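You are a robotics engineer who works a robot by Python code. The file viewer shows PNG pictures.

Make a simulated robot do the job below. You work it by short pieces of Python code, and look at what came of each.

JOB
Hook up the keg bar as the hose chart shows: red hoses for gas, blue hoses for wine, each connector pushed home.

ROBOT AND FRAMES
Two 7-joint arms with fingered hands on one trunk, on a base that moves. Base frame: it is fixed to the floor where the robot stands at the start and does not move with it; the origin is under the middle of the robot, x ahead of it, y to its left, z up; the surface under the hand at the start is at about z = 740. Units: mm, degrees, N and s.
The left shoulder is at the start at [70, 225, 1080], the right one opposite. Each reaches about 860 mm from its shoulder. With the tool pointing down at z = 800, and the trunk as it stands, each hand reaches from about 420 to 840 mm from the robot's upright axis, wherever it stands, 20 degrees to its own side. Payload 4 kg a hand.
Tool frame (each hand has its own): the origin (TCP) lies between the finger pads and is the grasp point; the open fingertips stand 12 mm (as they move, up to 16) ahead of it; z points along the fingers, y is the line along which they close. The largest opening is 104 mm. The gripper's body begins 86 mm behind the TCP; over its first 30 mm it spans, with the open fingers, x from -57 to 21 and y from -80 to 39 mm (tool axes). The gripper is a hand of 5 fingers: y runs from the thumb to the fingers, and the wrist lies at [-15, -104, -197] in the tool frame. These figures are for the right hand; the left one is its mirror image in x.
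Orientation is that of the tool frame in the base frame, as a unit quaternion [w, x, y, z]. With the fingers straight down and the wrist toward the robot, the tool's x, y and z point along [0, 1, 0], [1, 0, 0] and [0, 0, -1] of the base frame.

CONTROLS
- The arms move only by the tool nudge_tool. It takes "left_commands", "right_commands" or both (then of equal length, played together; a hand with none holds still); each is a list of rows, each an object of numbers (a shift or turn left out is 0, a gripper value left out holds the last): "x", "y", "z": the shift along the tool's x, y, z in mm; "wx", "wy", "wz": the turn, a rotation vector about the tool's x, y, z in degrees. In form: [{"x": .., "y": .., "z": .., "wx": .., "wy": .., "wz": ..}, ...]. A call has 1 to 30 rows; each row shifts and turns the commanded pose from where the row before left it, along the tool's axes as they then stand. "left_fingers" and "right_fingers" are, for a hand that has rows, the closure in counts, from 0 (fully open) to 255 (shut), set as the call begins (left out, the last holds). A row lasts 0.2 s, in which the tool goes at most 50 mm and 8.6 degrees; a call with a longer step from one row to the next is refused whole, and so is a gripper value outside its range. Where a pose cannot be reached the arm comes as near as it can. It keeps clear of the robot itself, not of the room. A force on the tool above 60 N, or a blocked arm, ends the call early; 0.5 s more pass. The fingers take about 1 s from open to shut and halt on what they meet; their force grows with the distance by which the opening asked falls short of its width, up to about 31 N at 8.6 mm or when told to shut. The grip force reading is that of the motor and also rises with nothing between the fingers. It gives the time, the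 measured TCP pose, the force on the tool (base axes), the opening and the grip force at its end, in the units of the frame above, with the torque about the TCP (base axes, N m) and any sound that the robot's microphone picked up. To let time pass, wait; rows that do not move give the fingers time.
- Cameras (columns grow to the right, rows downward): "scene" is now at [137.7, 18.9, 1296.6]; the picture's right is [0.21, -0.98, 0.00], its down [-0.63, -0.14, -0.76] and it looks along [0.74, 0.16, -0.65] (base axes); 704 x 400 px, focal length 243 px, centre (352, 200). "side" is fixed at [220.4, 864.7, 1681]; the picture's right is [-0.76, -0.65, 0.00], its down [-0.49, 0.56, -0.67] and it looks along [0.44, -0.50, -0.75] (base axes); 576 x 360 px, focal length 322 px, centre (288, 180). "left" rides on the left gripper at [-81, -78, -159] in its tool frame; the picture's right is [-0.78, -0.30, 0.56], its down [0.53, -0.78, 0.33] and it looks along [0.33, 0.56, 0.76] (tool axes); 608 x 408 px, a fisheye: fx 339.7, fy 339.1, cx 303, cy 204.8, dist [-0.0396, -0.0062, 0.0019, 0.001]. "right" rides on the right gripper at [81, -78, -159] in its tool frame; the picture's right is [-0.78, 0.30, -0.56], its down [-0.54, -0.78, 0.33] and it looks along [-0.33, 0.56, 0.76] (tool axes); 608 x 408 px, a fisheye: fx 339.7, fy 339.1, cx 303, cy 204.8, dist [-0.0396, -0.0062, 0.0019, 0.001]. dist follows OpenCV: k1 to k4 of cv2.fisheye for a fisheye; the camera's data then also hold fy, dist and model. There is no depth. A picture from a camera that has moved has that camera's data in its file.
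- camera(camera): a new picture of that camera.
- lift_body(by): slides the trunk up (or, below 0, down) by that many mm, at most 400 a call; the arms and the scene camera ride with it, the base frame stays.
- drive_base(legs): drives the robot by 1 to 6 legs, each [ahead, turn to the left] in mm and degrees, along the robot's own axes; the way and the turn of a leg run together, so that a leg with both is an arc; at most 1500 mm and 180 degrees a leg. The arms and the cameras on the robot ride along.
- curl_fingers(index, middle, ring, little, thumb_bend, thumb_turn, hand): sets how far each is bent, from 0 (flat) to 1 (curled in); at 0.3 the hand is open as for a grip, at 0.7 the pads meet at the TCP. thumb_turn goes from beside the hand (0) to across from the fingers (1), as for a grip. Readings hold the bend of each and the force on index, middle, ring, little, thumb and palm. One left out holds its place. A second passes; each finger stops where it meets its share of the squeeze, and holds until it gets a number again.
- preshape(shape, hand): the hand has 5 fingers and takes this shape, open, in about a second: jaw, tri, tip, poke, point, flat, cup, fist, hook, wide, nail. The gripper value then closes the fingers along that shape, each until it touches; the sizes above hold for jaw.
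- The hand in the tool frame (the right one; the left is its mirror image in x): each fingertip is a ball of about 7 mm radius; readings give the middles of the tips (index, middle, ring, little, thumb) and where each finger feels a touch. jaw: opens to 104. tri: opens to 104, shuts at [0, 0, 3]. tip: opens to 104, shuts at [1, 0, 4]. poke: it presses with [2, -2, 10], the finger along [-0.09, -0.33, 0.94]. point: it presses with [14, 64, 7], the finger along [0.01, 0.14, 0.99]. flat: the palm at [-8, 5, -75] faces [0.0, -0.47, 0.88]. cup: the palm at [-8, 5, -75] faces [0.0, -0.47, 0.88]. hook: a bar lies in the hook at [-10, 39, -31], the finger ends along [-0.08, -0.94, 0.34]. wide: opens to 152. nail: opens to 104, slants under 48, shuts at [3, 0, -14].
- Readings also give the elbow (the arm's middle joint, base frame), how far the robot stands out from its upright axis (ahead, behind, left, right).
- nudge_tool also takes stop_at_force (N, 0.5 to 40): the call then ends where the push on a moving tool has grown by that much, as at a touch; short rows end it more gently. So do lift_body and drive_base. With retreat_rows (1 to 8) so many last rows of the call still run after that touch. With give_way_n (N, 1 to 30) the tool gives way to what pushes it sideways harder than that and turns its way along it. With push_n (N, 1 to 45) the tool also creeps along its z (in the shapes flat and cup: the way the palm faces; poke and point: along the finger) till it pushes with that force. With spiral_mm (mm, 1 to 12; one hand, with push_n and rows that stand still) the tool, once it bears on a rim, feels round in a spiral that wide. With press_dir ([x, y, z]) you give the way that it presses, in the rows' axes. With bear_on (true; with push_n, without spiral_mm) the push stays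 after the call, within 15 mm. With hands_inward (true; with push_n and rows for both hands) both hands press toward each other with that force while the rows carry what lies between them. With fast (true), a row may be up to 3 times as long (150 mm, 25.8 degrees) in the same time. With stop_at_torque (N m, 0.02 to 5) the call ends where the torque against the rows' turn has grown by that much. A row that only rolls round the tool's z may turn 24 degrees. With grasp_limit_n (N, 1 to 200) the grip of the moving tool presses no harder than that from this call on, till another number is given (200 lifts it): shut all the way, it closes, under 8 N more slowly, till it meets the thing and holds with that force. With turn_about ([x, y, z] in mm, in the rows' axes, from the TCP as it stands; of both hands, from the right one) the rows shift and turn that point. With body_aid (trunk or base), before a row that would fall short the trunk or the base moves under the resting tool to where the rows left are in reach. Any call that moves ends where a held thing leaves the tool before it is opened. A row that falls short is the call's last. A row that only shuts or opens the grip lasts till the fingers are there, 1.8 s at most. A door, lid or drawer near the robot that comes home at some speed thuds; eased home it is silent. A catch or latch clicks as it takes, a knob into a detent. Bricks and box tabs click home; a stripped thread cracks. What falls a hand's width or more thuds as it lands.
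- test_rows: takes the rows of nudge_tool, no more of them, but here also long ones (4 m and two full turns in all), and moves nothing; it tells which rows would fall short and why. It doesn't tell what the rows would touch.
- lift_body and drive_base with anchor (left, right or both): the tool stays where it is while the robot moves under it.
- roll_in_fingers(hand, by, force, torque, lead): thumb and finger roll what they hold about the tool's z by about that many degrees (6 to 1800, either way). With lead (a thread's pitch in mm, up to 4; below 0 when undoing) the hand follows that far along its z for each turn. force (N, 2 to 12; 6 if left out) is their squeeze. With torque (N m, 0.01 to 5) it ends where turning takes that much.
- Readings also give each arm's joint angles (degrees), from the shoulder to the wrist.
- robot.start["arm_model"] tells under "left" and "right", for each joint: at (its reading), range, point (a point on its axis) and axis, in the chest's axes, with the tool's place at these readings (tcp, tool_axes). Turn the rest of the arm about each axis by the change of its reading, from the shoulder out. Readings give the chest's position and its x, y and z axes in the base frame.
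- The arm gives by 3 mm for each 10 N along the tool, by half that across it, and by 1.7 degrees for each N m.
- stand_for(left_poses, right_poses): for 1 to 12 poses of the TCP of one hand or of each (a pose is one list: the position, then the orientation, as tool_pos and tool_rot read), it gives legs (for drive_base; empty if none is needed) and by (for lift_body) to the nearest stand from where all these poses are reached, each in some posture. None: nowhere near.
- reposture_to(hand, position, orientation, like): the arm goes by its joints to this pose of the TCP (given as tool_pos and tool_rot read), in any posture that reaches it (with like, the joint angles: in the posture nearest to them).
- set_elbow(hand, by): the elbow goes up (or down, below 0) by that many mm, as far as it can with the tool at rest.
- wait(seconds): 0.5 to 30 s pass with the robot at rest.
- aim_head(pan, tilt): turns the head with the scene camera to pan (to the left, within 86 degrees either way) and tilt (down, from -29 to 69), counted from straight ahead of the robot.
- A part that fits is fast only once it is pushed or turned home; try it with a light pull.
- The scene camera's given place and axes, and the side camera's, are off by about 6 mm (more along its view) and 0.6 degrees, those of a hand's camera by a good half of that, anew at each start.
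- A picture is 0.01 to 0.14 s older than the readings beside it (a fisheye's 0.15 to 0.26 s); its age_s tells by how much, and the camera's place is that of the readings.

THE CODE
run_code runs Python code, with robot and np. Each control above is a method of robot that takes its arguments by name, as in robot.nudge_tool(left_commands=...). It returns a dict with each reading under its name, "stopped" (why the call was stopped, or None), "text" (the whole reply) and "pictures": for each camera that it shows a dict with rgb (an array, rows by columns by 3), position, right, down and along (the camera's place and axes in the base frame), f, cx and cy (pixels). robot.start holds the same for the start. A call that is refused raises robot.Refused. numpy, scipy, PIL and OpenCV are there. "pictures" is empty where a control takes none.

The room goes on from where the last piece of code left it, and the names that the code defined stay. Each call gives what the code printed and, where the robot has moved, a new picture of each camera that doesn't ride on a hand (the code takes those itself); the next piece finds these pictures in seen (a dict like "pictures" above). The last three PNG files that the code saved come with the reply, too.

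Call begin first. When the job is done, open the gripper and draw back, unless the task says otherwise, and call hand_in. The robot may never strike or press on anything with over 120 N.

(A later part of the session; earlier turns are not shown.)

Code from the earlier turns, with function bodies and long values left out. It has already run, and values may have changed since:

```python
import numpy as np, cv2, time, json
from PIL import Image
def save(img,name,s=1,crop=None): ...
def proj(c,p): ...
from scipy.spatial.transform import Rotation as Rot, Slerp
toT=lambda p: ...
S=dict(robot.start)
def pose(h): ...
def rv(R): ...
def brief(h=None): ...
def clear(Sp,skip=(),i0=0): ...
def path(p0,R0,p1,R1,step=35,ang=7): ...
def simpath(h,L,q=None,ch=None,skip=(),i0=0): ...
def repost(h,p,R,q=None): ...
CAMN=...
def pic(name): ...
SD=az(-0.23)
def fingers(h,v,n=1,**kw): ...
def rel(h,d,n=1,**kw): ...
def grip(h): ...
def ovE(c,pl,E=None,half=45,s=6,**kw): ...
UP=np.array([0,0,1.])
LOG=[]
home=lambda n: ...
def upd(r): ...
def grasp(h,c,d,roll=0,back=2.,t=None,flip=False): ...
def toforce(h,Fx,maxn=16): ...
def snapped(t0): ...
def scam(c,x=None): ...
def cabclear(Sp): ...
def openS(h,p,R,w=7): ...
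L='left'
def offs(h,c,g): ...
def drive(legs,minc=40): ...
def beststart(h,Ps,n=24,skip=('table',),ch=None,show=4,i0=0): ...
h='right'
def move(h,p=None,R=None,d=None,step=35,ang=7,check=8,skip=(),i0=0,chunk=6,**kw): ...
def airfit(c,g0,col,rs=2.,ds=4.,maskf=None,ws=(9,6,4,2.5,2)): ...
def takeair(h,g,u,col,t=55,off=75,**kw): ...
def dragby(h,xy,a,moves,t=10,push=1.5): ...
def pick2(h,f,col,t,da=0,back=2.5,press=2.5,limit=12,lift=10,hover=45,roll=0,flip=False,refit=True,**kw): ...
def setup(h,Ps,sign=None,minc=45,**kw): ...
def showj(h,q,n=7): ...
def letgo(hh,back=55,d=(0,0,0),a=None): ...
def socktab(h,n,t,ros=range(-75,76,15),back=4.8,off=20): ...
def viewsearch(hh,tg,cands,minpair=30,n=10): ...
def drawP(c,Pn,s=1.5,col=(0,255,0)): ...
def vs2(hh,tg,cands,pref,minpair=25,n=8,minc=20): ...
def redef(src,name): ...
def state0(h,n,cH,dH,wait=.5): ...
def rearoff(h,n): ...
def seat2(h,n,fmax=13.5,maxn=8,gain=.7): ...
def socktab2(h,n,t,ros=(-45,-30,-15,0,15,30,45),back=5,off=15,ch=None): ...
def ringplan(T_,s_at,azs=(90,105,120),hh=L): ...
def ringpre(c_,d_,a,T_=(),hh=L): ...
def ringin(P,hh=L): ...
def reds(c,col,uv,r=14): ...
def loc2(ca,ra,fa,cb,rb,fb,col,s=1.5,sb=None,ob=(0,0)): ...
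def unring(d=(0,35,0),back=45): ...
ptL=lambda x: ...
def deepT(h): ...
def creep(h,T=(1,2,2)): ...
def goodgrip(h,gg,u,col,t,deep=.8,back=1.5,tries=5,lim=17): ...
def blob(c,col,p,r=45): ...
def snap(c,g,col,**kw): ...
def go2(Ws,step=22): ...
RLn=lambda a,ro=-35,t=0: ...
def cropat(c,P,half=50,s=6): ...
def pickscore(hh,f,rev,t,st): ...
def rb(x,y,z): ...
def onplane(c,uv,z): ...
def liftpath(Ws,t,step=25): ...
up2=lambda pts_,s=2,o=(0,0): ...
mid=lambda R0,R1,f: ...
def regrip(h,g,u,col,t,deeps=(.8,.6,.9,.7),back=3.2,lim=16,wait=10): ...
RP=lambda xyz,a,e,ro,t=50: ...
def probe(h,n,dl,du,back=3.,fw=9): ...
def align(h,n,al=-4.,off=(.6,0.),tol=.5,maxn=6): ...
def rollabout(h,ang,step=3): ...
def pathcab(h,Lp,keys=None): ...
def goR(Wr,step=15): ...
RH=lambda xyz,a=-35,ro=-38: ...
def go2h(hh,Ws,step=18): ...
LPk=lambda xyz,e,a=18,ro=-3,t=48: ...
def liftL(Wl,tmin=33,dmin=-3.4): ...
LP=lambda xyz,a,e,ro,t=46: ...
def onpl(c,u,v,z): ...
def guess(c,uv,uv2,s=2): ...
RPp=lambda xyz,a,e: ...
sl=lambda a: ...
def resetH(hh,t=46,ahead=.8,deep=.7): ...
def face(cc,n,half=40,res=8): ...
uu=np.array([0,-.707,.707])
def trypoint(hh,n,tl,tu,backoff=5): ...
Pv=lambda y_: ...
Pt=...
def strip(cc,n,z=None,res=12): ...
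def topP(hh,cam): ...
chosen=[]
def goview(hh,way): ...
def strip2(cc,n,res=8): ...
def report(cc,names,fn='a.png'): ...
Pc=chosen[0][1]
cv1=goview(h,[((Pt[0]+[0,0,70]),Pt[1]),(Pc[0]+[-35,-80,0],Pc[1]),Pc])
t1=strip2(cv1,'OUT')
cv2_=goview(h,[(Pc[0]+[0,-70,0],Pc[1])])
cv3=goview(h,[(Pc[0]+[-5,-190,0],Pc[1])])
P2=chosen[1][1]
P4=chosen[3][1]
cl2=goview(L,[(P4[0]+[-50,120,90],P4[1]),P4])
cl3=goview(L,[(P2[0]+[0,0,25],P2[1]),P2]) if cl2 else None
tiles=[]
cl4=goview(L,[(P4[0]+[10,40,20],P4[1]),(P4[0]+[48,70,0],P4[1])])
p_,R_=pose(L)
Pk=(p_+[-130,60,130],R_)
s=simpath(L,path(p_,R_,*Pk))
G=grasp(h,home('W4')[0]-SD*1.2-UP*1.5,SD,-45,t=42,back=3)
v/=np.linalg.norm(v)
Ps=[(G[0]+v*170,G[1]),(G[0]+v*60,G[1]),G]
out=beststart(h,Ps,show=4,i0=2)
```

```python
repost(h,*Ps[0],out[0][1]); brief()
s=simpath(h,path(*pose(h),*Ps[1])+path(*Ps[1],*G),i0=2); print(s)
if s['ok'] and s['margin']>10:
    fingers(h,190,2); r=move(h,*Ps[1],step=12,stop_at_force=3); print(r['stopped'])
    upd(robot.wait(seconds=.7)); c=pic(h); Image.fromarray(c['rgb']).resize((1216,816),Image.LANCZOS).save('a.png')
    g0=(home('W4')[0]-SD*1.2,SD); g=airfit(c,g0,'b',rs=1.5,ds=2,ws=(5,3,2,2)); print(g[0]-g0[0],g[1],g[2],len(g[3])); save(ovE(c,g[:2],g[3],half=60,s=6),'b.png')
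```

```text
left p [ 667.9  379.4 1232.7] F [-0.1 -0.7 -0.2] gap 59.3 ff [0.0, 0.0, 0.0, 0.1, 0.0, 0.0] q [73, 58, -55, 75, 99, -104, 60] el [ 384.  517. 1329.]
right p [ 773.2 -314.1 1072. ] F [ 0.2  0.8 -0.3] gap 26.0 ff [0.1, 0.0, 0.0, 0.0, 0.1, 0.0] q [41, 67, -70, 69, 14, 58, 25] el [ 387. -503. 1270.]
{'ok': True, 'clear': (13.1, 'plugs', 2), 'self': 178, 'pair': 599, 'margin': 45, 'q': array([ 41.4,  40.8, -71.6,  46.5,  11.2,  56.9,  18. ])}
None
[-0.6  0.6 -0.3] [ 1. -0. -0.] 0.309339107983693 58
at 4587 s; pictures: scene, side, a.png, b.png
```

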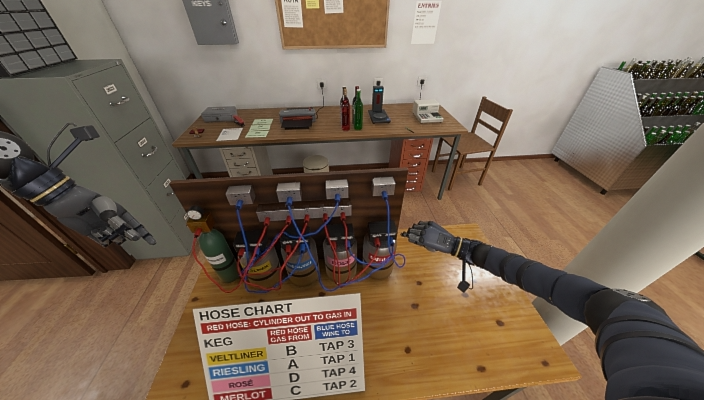

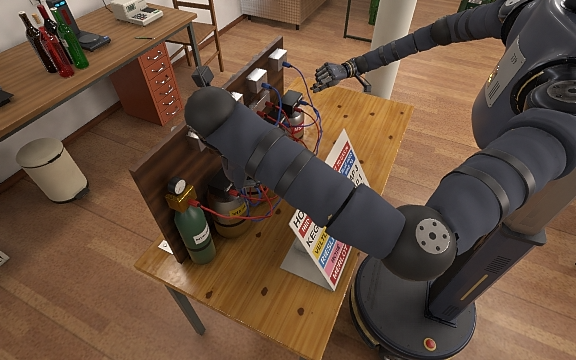

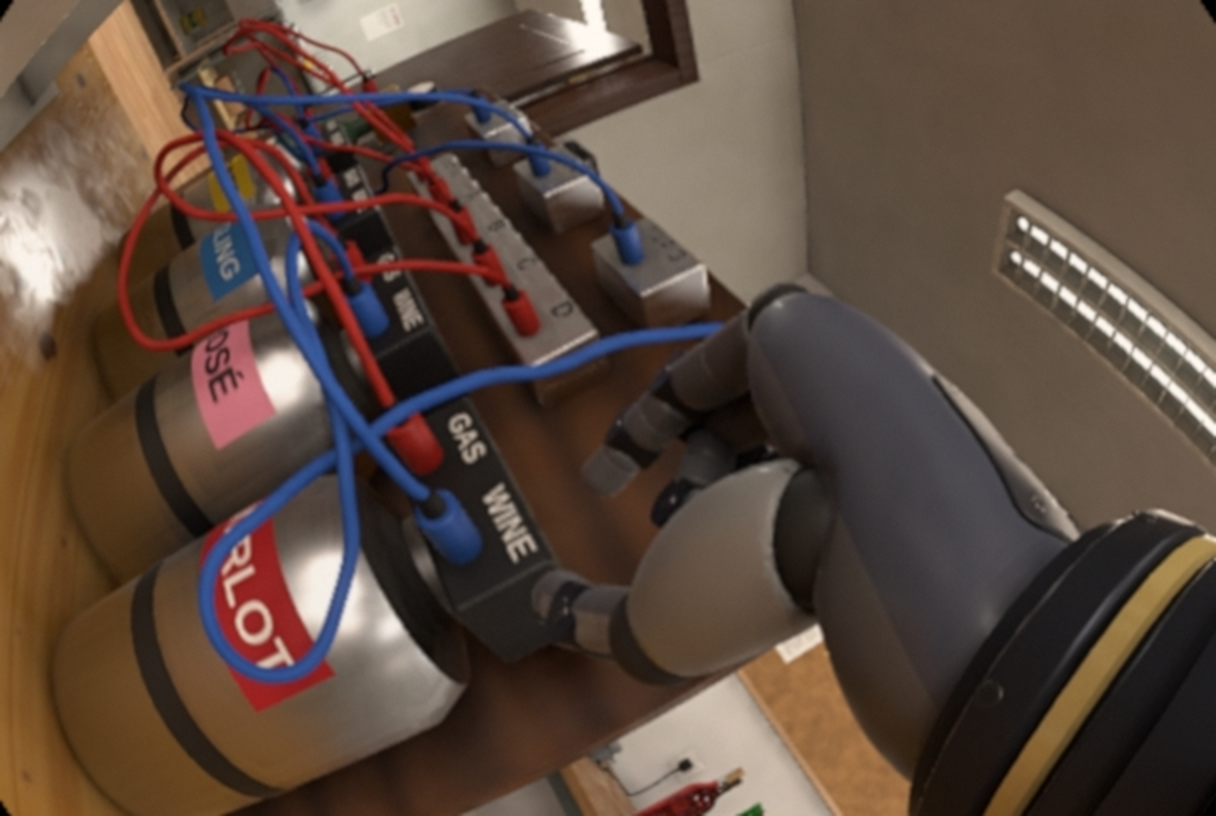

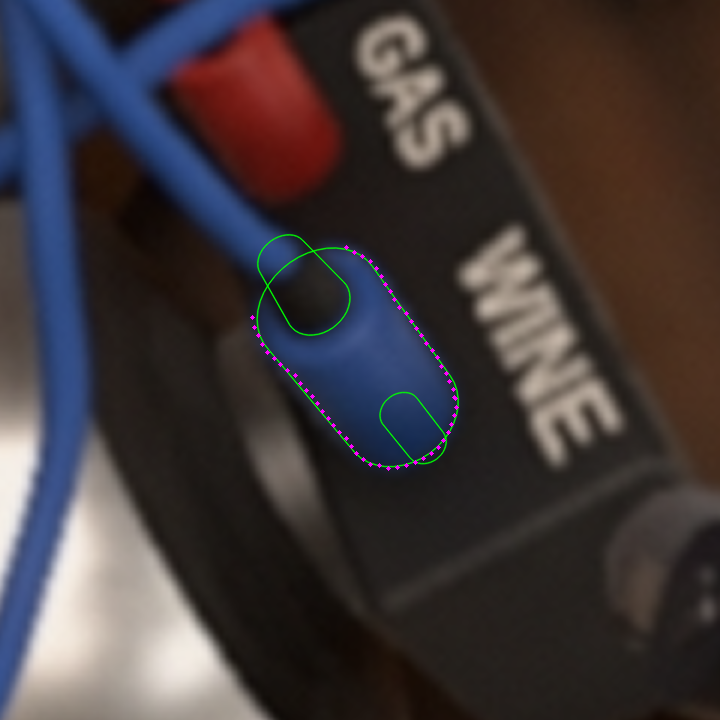

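```python
gW=(g[0],SD); G=grasp(h,gW[0],SD,-45,t=42,back=3)
r=move(h,G[0]+v*18,G[1],step=7,stop_at_force=3,check=None); print(r['stopped'])
if not r['stopped']: r=move(h,*G,step=4,stop_at_force=3,check=None); print(r['stopped'],S['right_finger forces'])
upd(robot.wait(seconds=.6)); c2=pic(h); g2=airfit(c2,gW,'b',rs=1.5,ds=2,ws=(4,3,2,2)); o_=offs(h,c2,g2); print(g2[0]-gW[0],g2[2],len(g2[3]),o_)
save(ovE(c2,g2[:2],g2[3],half=60,s=5),'a.png')
if not r['stopped'] and abs(o_['deep']-.3)<1.2 and abs(o_['y']+1.5)<2.2:
    t0=S['t']; fingers(h,255,8,grasp_limit_n=12); fingers(h,255,2,grasp_limit_n=16); grip(h); print(toforce(h,0),pose(h)[0])
    for Fx in (-5,-9,-12,-15.5):
        F=toforce(h,Fx,maxn=5); upd(robot.wait(seconds=.5)); print(Fx,toT(S['right_force']),pose(h)[0],S['right_finger_gap'],snapped(t0))
```

```text
None
None [0.0, 0.0, 0.1, 0.0, 0.1, 0.0]
[-0.1 -0.   0.5] 0.6182321122754361 64 {'t': 42.0, 'yaw': -0.6, 'ahead': 3.2, 'deep': -1.4, 'y': 0.2}
at 4591 s; pictures: scene, side, a.png
```

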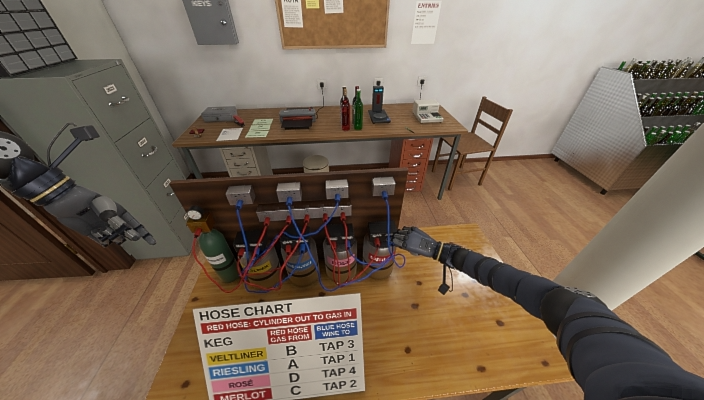

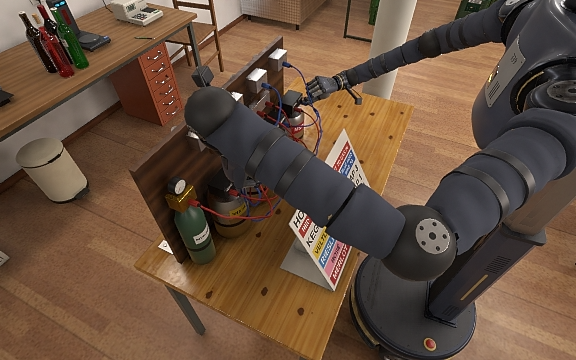

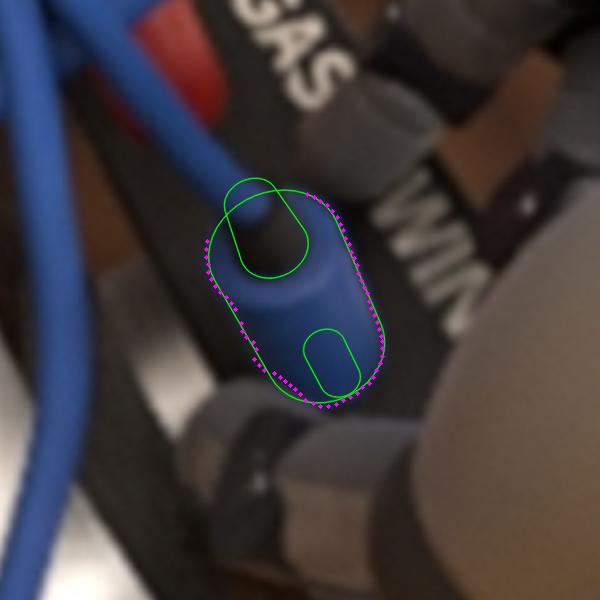

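```python
for k in range(4):
    R=pose(h)[1]; rel(h,-uu*(.3-o_['deep'])*.65+R[:,1]*(o_['y']+1.5)*.6,2); upd(robot.wait(seconds=.6)); c2=pic(h); g2=airfit(c2,gW,'b',rs=1.5,ds=2,ws=(4,3,2,2)); o_=offs(h,c2,g2); print(round(g2[2],2),o_)
    if abs(o_['deep']-.3)<.8 and abs(o_['y']+1.5)<1.5: break
if abs(o_['deep']-.3)<1.2 and abs(o_['y']+1.5)<2.2:
    t0=S['t']; fingers(h,255,8,grasp_limit_n=12); fingers(h,255,2,grasp_limit_n=16); grip(h); print(toforce(h,0),pose(h)[0])
    for Fx in (-5,-9,-12,-15.5):
        F=toforce(h,Fx,maxn=5); upd(robot.wait(seconds=.5)); print(Fx,toT(S['right_force']),pose(h)[0],S['right_finger_gap'],snapped(t0))
```

```text
0.57 {'t': 42.2, 'yaw': -0.9, 'ahead': 3.6, 'deep': -0.3, 'y': -0.5}
right t 4595.4 gap 11.3 [14.7, 0.0, 0.0, 0.1, 15.0, 0.1] tips [[0.5, 11.4, 3.8], [-8.3, -2.2, -59.2], [0.2, -13.6, 2.9]] touch [[0.9, 7.3, 4.0], None, None, None, [-0.2, -8.6, 3.1]]
[ 0.8  0.2 -0.3] [ 824.5 -194.7  962.7]
-5 [-5.5 -0.  -0.6] [ 824.6 -195.   962.5] 11.3 False
-9 [-8.2  0.3 -0.1] [ 826.  -195.2  963. ] 11.6 False
-12 [-11.9  -0.5  -0.3] [ 828.  -193.3  961.8] 10.9 False
-15.5 [-16.   -0.9  -0.2] [ 827.4 -194.3  962.2] 11.0 False
at 4602 s; pictures: scene, side
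```

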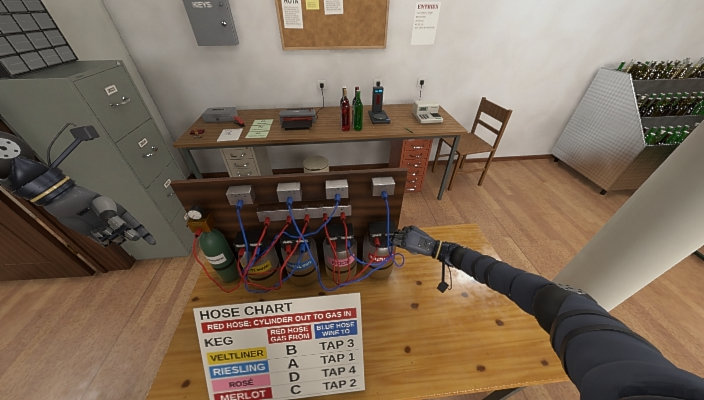

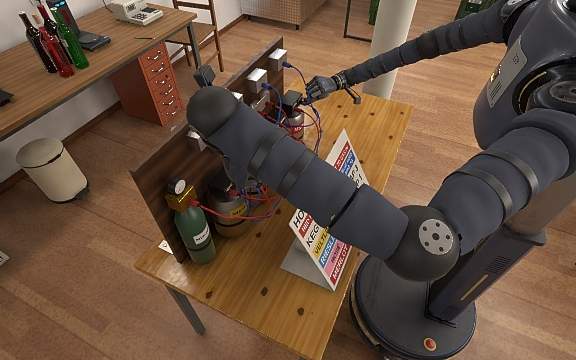

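```python
print(toforce(h,-2)); fingers(h,190,4); upd(robot.wait(seconds=.5))
r=move(h,G[0]+v*60,G[1],step=6,stop_at_force=3,check=None); print(r['stopped'])
if not r['stopped']: r=move(h,G[0]+v*170,G[1],step=20,stop_at_force=3,check=None); print(r['stopped'])
Pw=(Pt[0]+[0,-290,45],Pt[1]); opts=[]; tg=home('W4')[0]; rs_=np.random.RandomState(3); R0=pose(h)[1]
for k in range(6000):
    R=Rot.from_rotvec(rs_.normal(0,.5,3)).as_matrix()@R0; cam=np.array([rs_.uniform(828,850),rs_.uniform(-450,-220),rs_.uniform(1020,1240)])
    C=R@CAMN[h][1]; v_=C.T@(tg-cam); d=np.linalg.norm(v_); w=(tg-cam)/d
    if v_[2]/d<.72 or d>300: continue
    uv=np.array([303,205])+340*np.arccos(v_[2]/d)*v_[:2]/np.linalg.norm(v_[:2])
    if not(30<uv[0]<580 and 30<uv[1]<380): continue
    P=(cam-R@CAMN[h][0],R); A=openS(h,*P,w=8); B=A[:18]; s_=(B[:,:3]-cam)@w
    if (np.linalg.norm(B[:,:3]-cam-s_[:,None]*w,axis=1)-B[:,3]).min()>12 and clear(A)[0]>35 and min(x_[0] for x_ in cabclear(A).values())>35: opts.append((np.linalg.norm(rv(R0.T@R)),P,cam,d))
opts.sort(key=lambda o:o[0]); print(len(opts))
cw=None
for o_ in opts[:25]:
    s=simpath(h,path(*pose(h),*o_[1]))
    if s['ok'] and s['margin']>12 and s['clear'][0]>30:
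        print(o_[2].round(),round(o_[3])); cw=goview(h,[o_[1]])
        if cw: break
if cw: save(np.hstack([strip2(cw,'W4',12),strip2(cw,'G4',12)]),'a.png'); Image.fromarray(cw['rgb']).resize((1216,816),Image.LANCZOS).save('b.png')
```

```text
[-2.1  0.5  0.6]
None
None
23
[ 841. -311. 1234.] 297
{'ok': True, 'clear': (102.5, 'board', 4), 'self': 193, 'pair': 582, 'margin': 13, 'q': array([  87.8,   30.2, -133. ,   22. ,  -39.4,   66.2,  155.4])} (127, 0)
at 4623 s; pictures: scene, side, a.png, b.png
```

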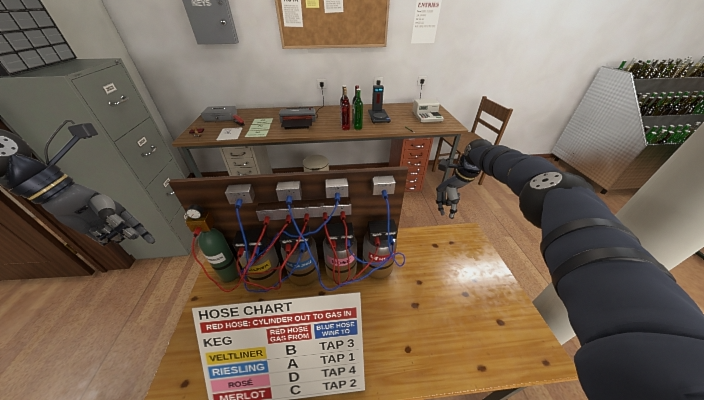

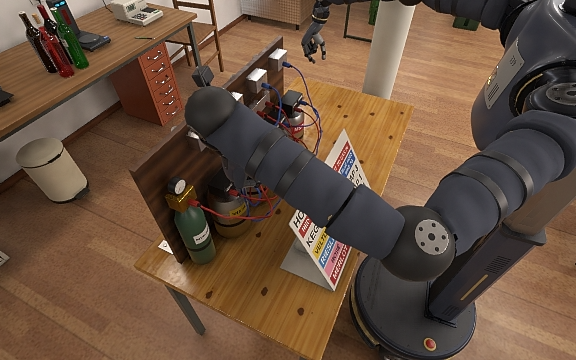

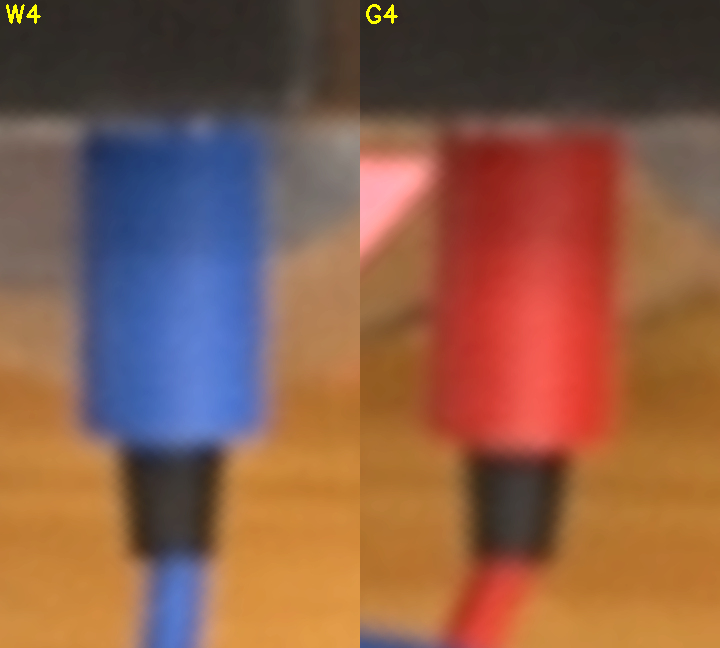

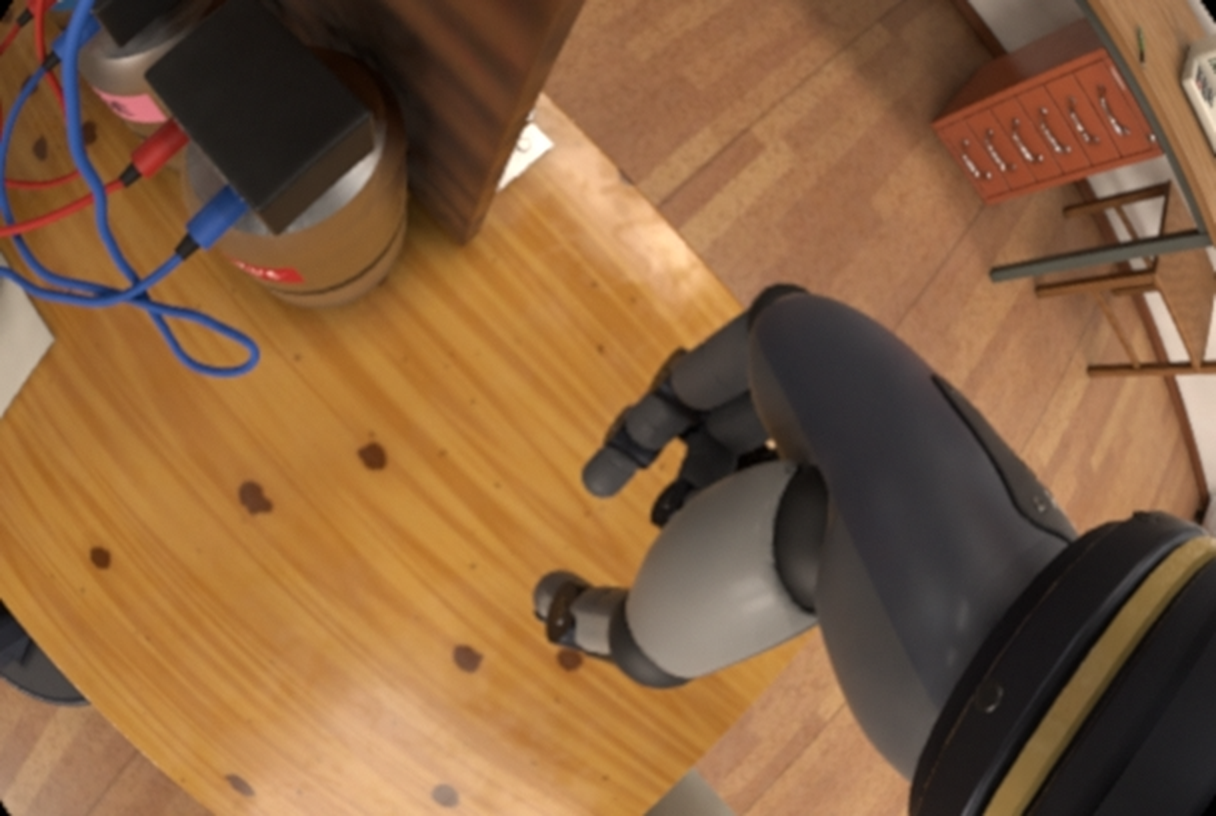

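```python
for hh,d_ in ((h,[-110,-30,90]),(L,[-30,30,20])):
    p_,R_=pose(hh); s=simpath(hh,path(p_,R_,p_+d_,R_)); print(s)
    if s['ok'] and s['margin']>3 and s['clear'][0]>50: move(hh,p_+d_,R_)
    fingers(hh,0,5)
drive([(-180,0)]); upd(robot.wait(seconds=3)); brief()
cs=scam(pic('scene')); Image.fromarray(cs['rgb'][150:390,160:460]).resize((1500,1200),Image.LANCZOS).save('a.png')
print([np.round(proj(cs,p)) for p in [(630,361,1006),(627,-58,1005)]]); print([l for l in LOG if 'snap' not in str(l)])
```

```text
{'ok': False, 'clear': (117.1, 'board', 4), 'self': 208, 'pair': 608, 'margin': 1, 'q': array([ 121.8,   55.5, -146. ,   72.6,  -54.4,   60.8,  171. ])}
{'ok': True, 'clear': (218.4, 'chart', 0), 'self': 237, 'pair': 592, 'margin': 8, 'q': array([  74.2,   63.5,  -53.2,   76.8,  102. , -107.2,   58. ])}
sweep (116.0, 'board', 4, 'right') to -7 -12 5
base [  -5.3  -11.9    4.6 1370.3] None
left p [ 460.3  396.  1253.6] F [-0.2  0.8 -0.3] gap 92.6 ff [0.1, 0.1, 0.0, 0.0, 0.0, 0.0] q [74, 64, -53, 77, 102, -107, 58] el [ 181.  517. 1339.]
right p [ 672.3 -388.1 1050.2] F [ 0.3 -0.8 -0.4] gap 91.7 ff [0.0, 0.0, 0.1, 0.0, 0.0, 0.1] q [88, 32, -129, 25, -44, 66, 157] el [ 382. -368. 1353.]
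[array([210., 251.]), array([348., 241.])]
[(360.8, ['left_mean force: [0.07, 0.04, 0.0]', 'right_mean force: [0.17, -0.46, 0.41]']), (361.3, ['left_mean force: [0.26, 0.15, 0.11]', 'right_mean force: [-0.23, 0.18, -0.65]']), (365.1, ['left_mean force: [-0.08, 0.32, -0.32]', 'right_mean force: [0.32, -0.16, -0.33]']), (454.5, ['right hand out of reach, approached as far as the arm can: row 1']), (994.1, ['left hand out of reach, approached as far as the arm can: row 2 (row 2: joint 3, 5 at its end (1 is at the shoulder); short by 10.0 mm and 0.0 degrees)']), (995.0, ['left hand out of reach, approached as far as the arm can: row 1 (row 1: joint 3, 5 at its end (1 is at the shoulder); short by 10.0 mm and 0.0 degrees)']), (995.7, ['left hand out of reach, approached as far as the arm can: row 1 (row 1: joint 3, 5 at its end (1 is at the shoulder); short by 11.0 mm and 0.0 degrees)']), (996.3, ['left hand out of reach, approached as far as the arm can: row 1 (row 1: joint 3, 5 at its end (1 is at the shoulder); short by 11.0 mm and 0.0 degrees)']), (2124.1, ['right hand out of reach, approached as far as the arm can: row 1']), (2471.1, ['left hand out of reach, approached as far as the arm can: row 3 (row 3: joint 3, 5 at its end (1 is at the shoulder); short by 22.0 mm and 4.0 degrees)']), (2473.3, ['left hand out of reach, approached as far as the arm can: row 2 (row 2: joint 3, 5 at its end (1 is at the shoulder); short by 35.0 mm and 1.0 degrees)'])]
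at 4641 s; pictures: scene, side, a.png
```

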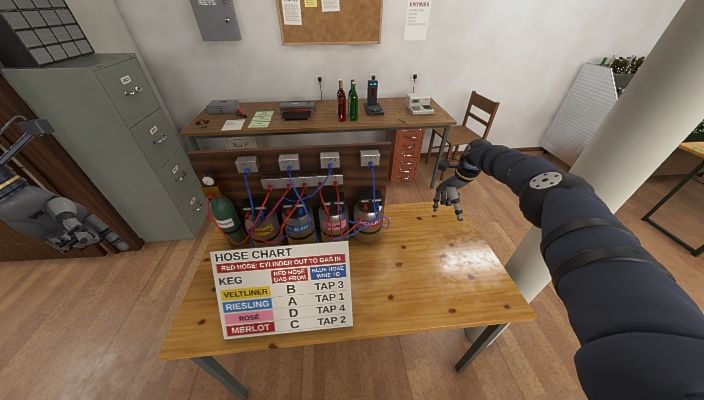

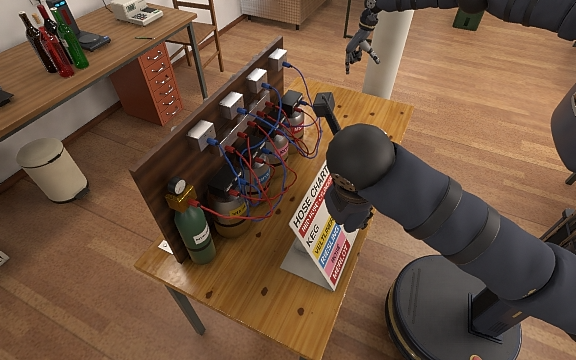

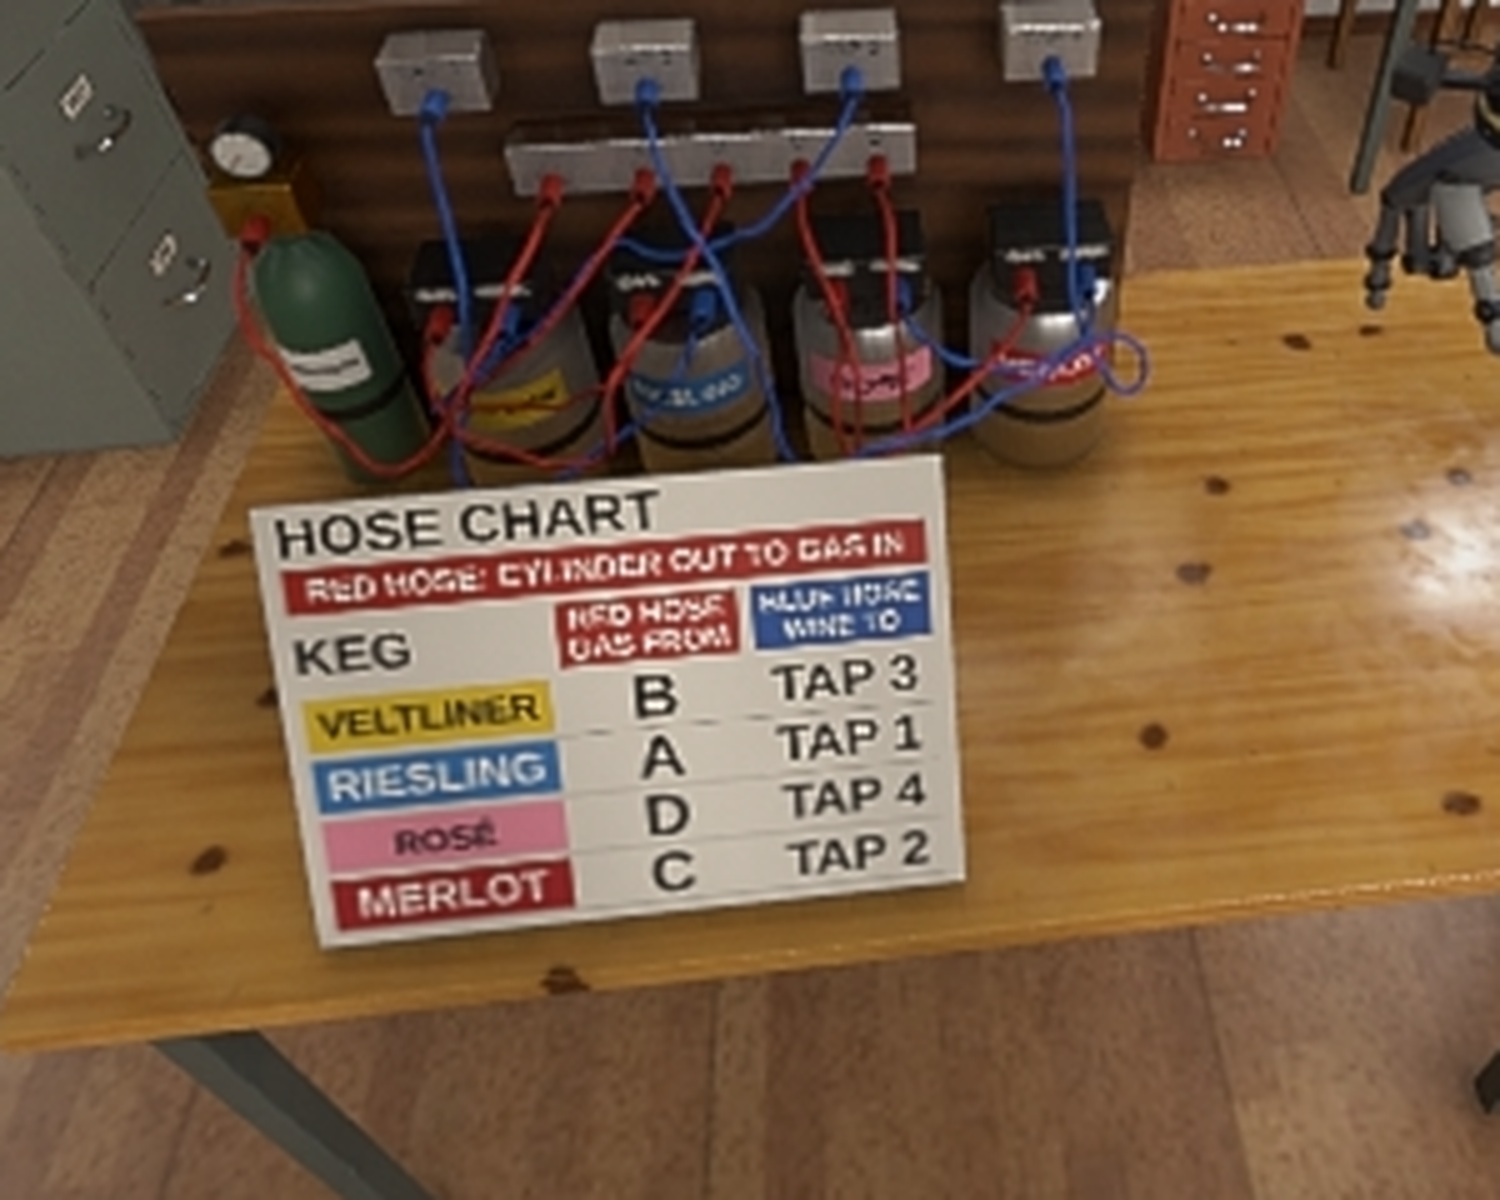

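Request:
hand_in()

```text
Handed in.
```

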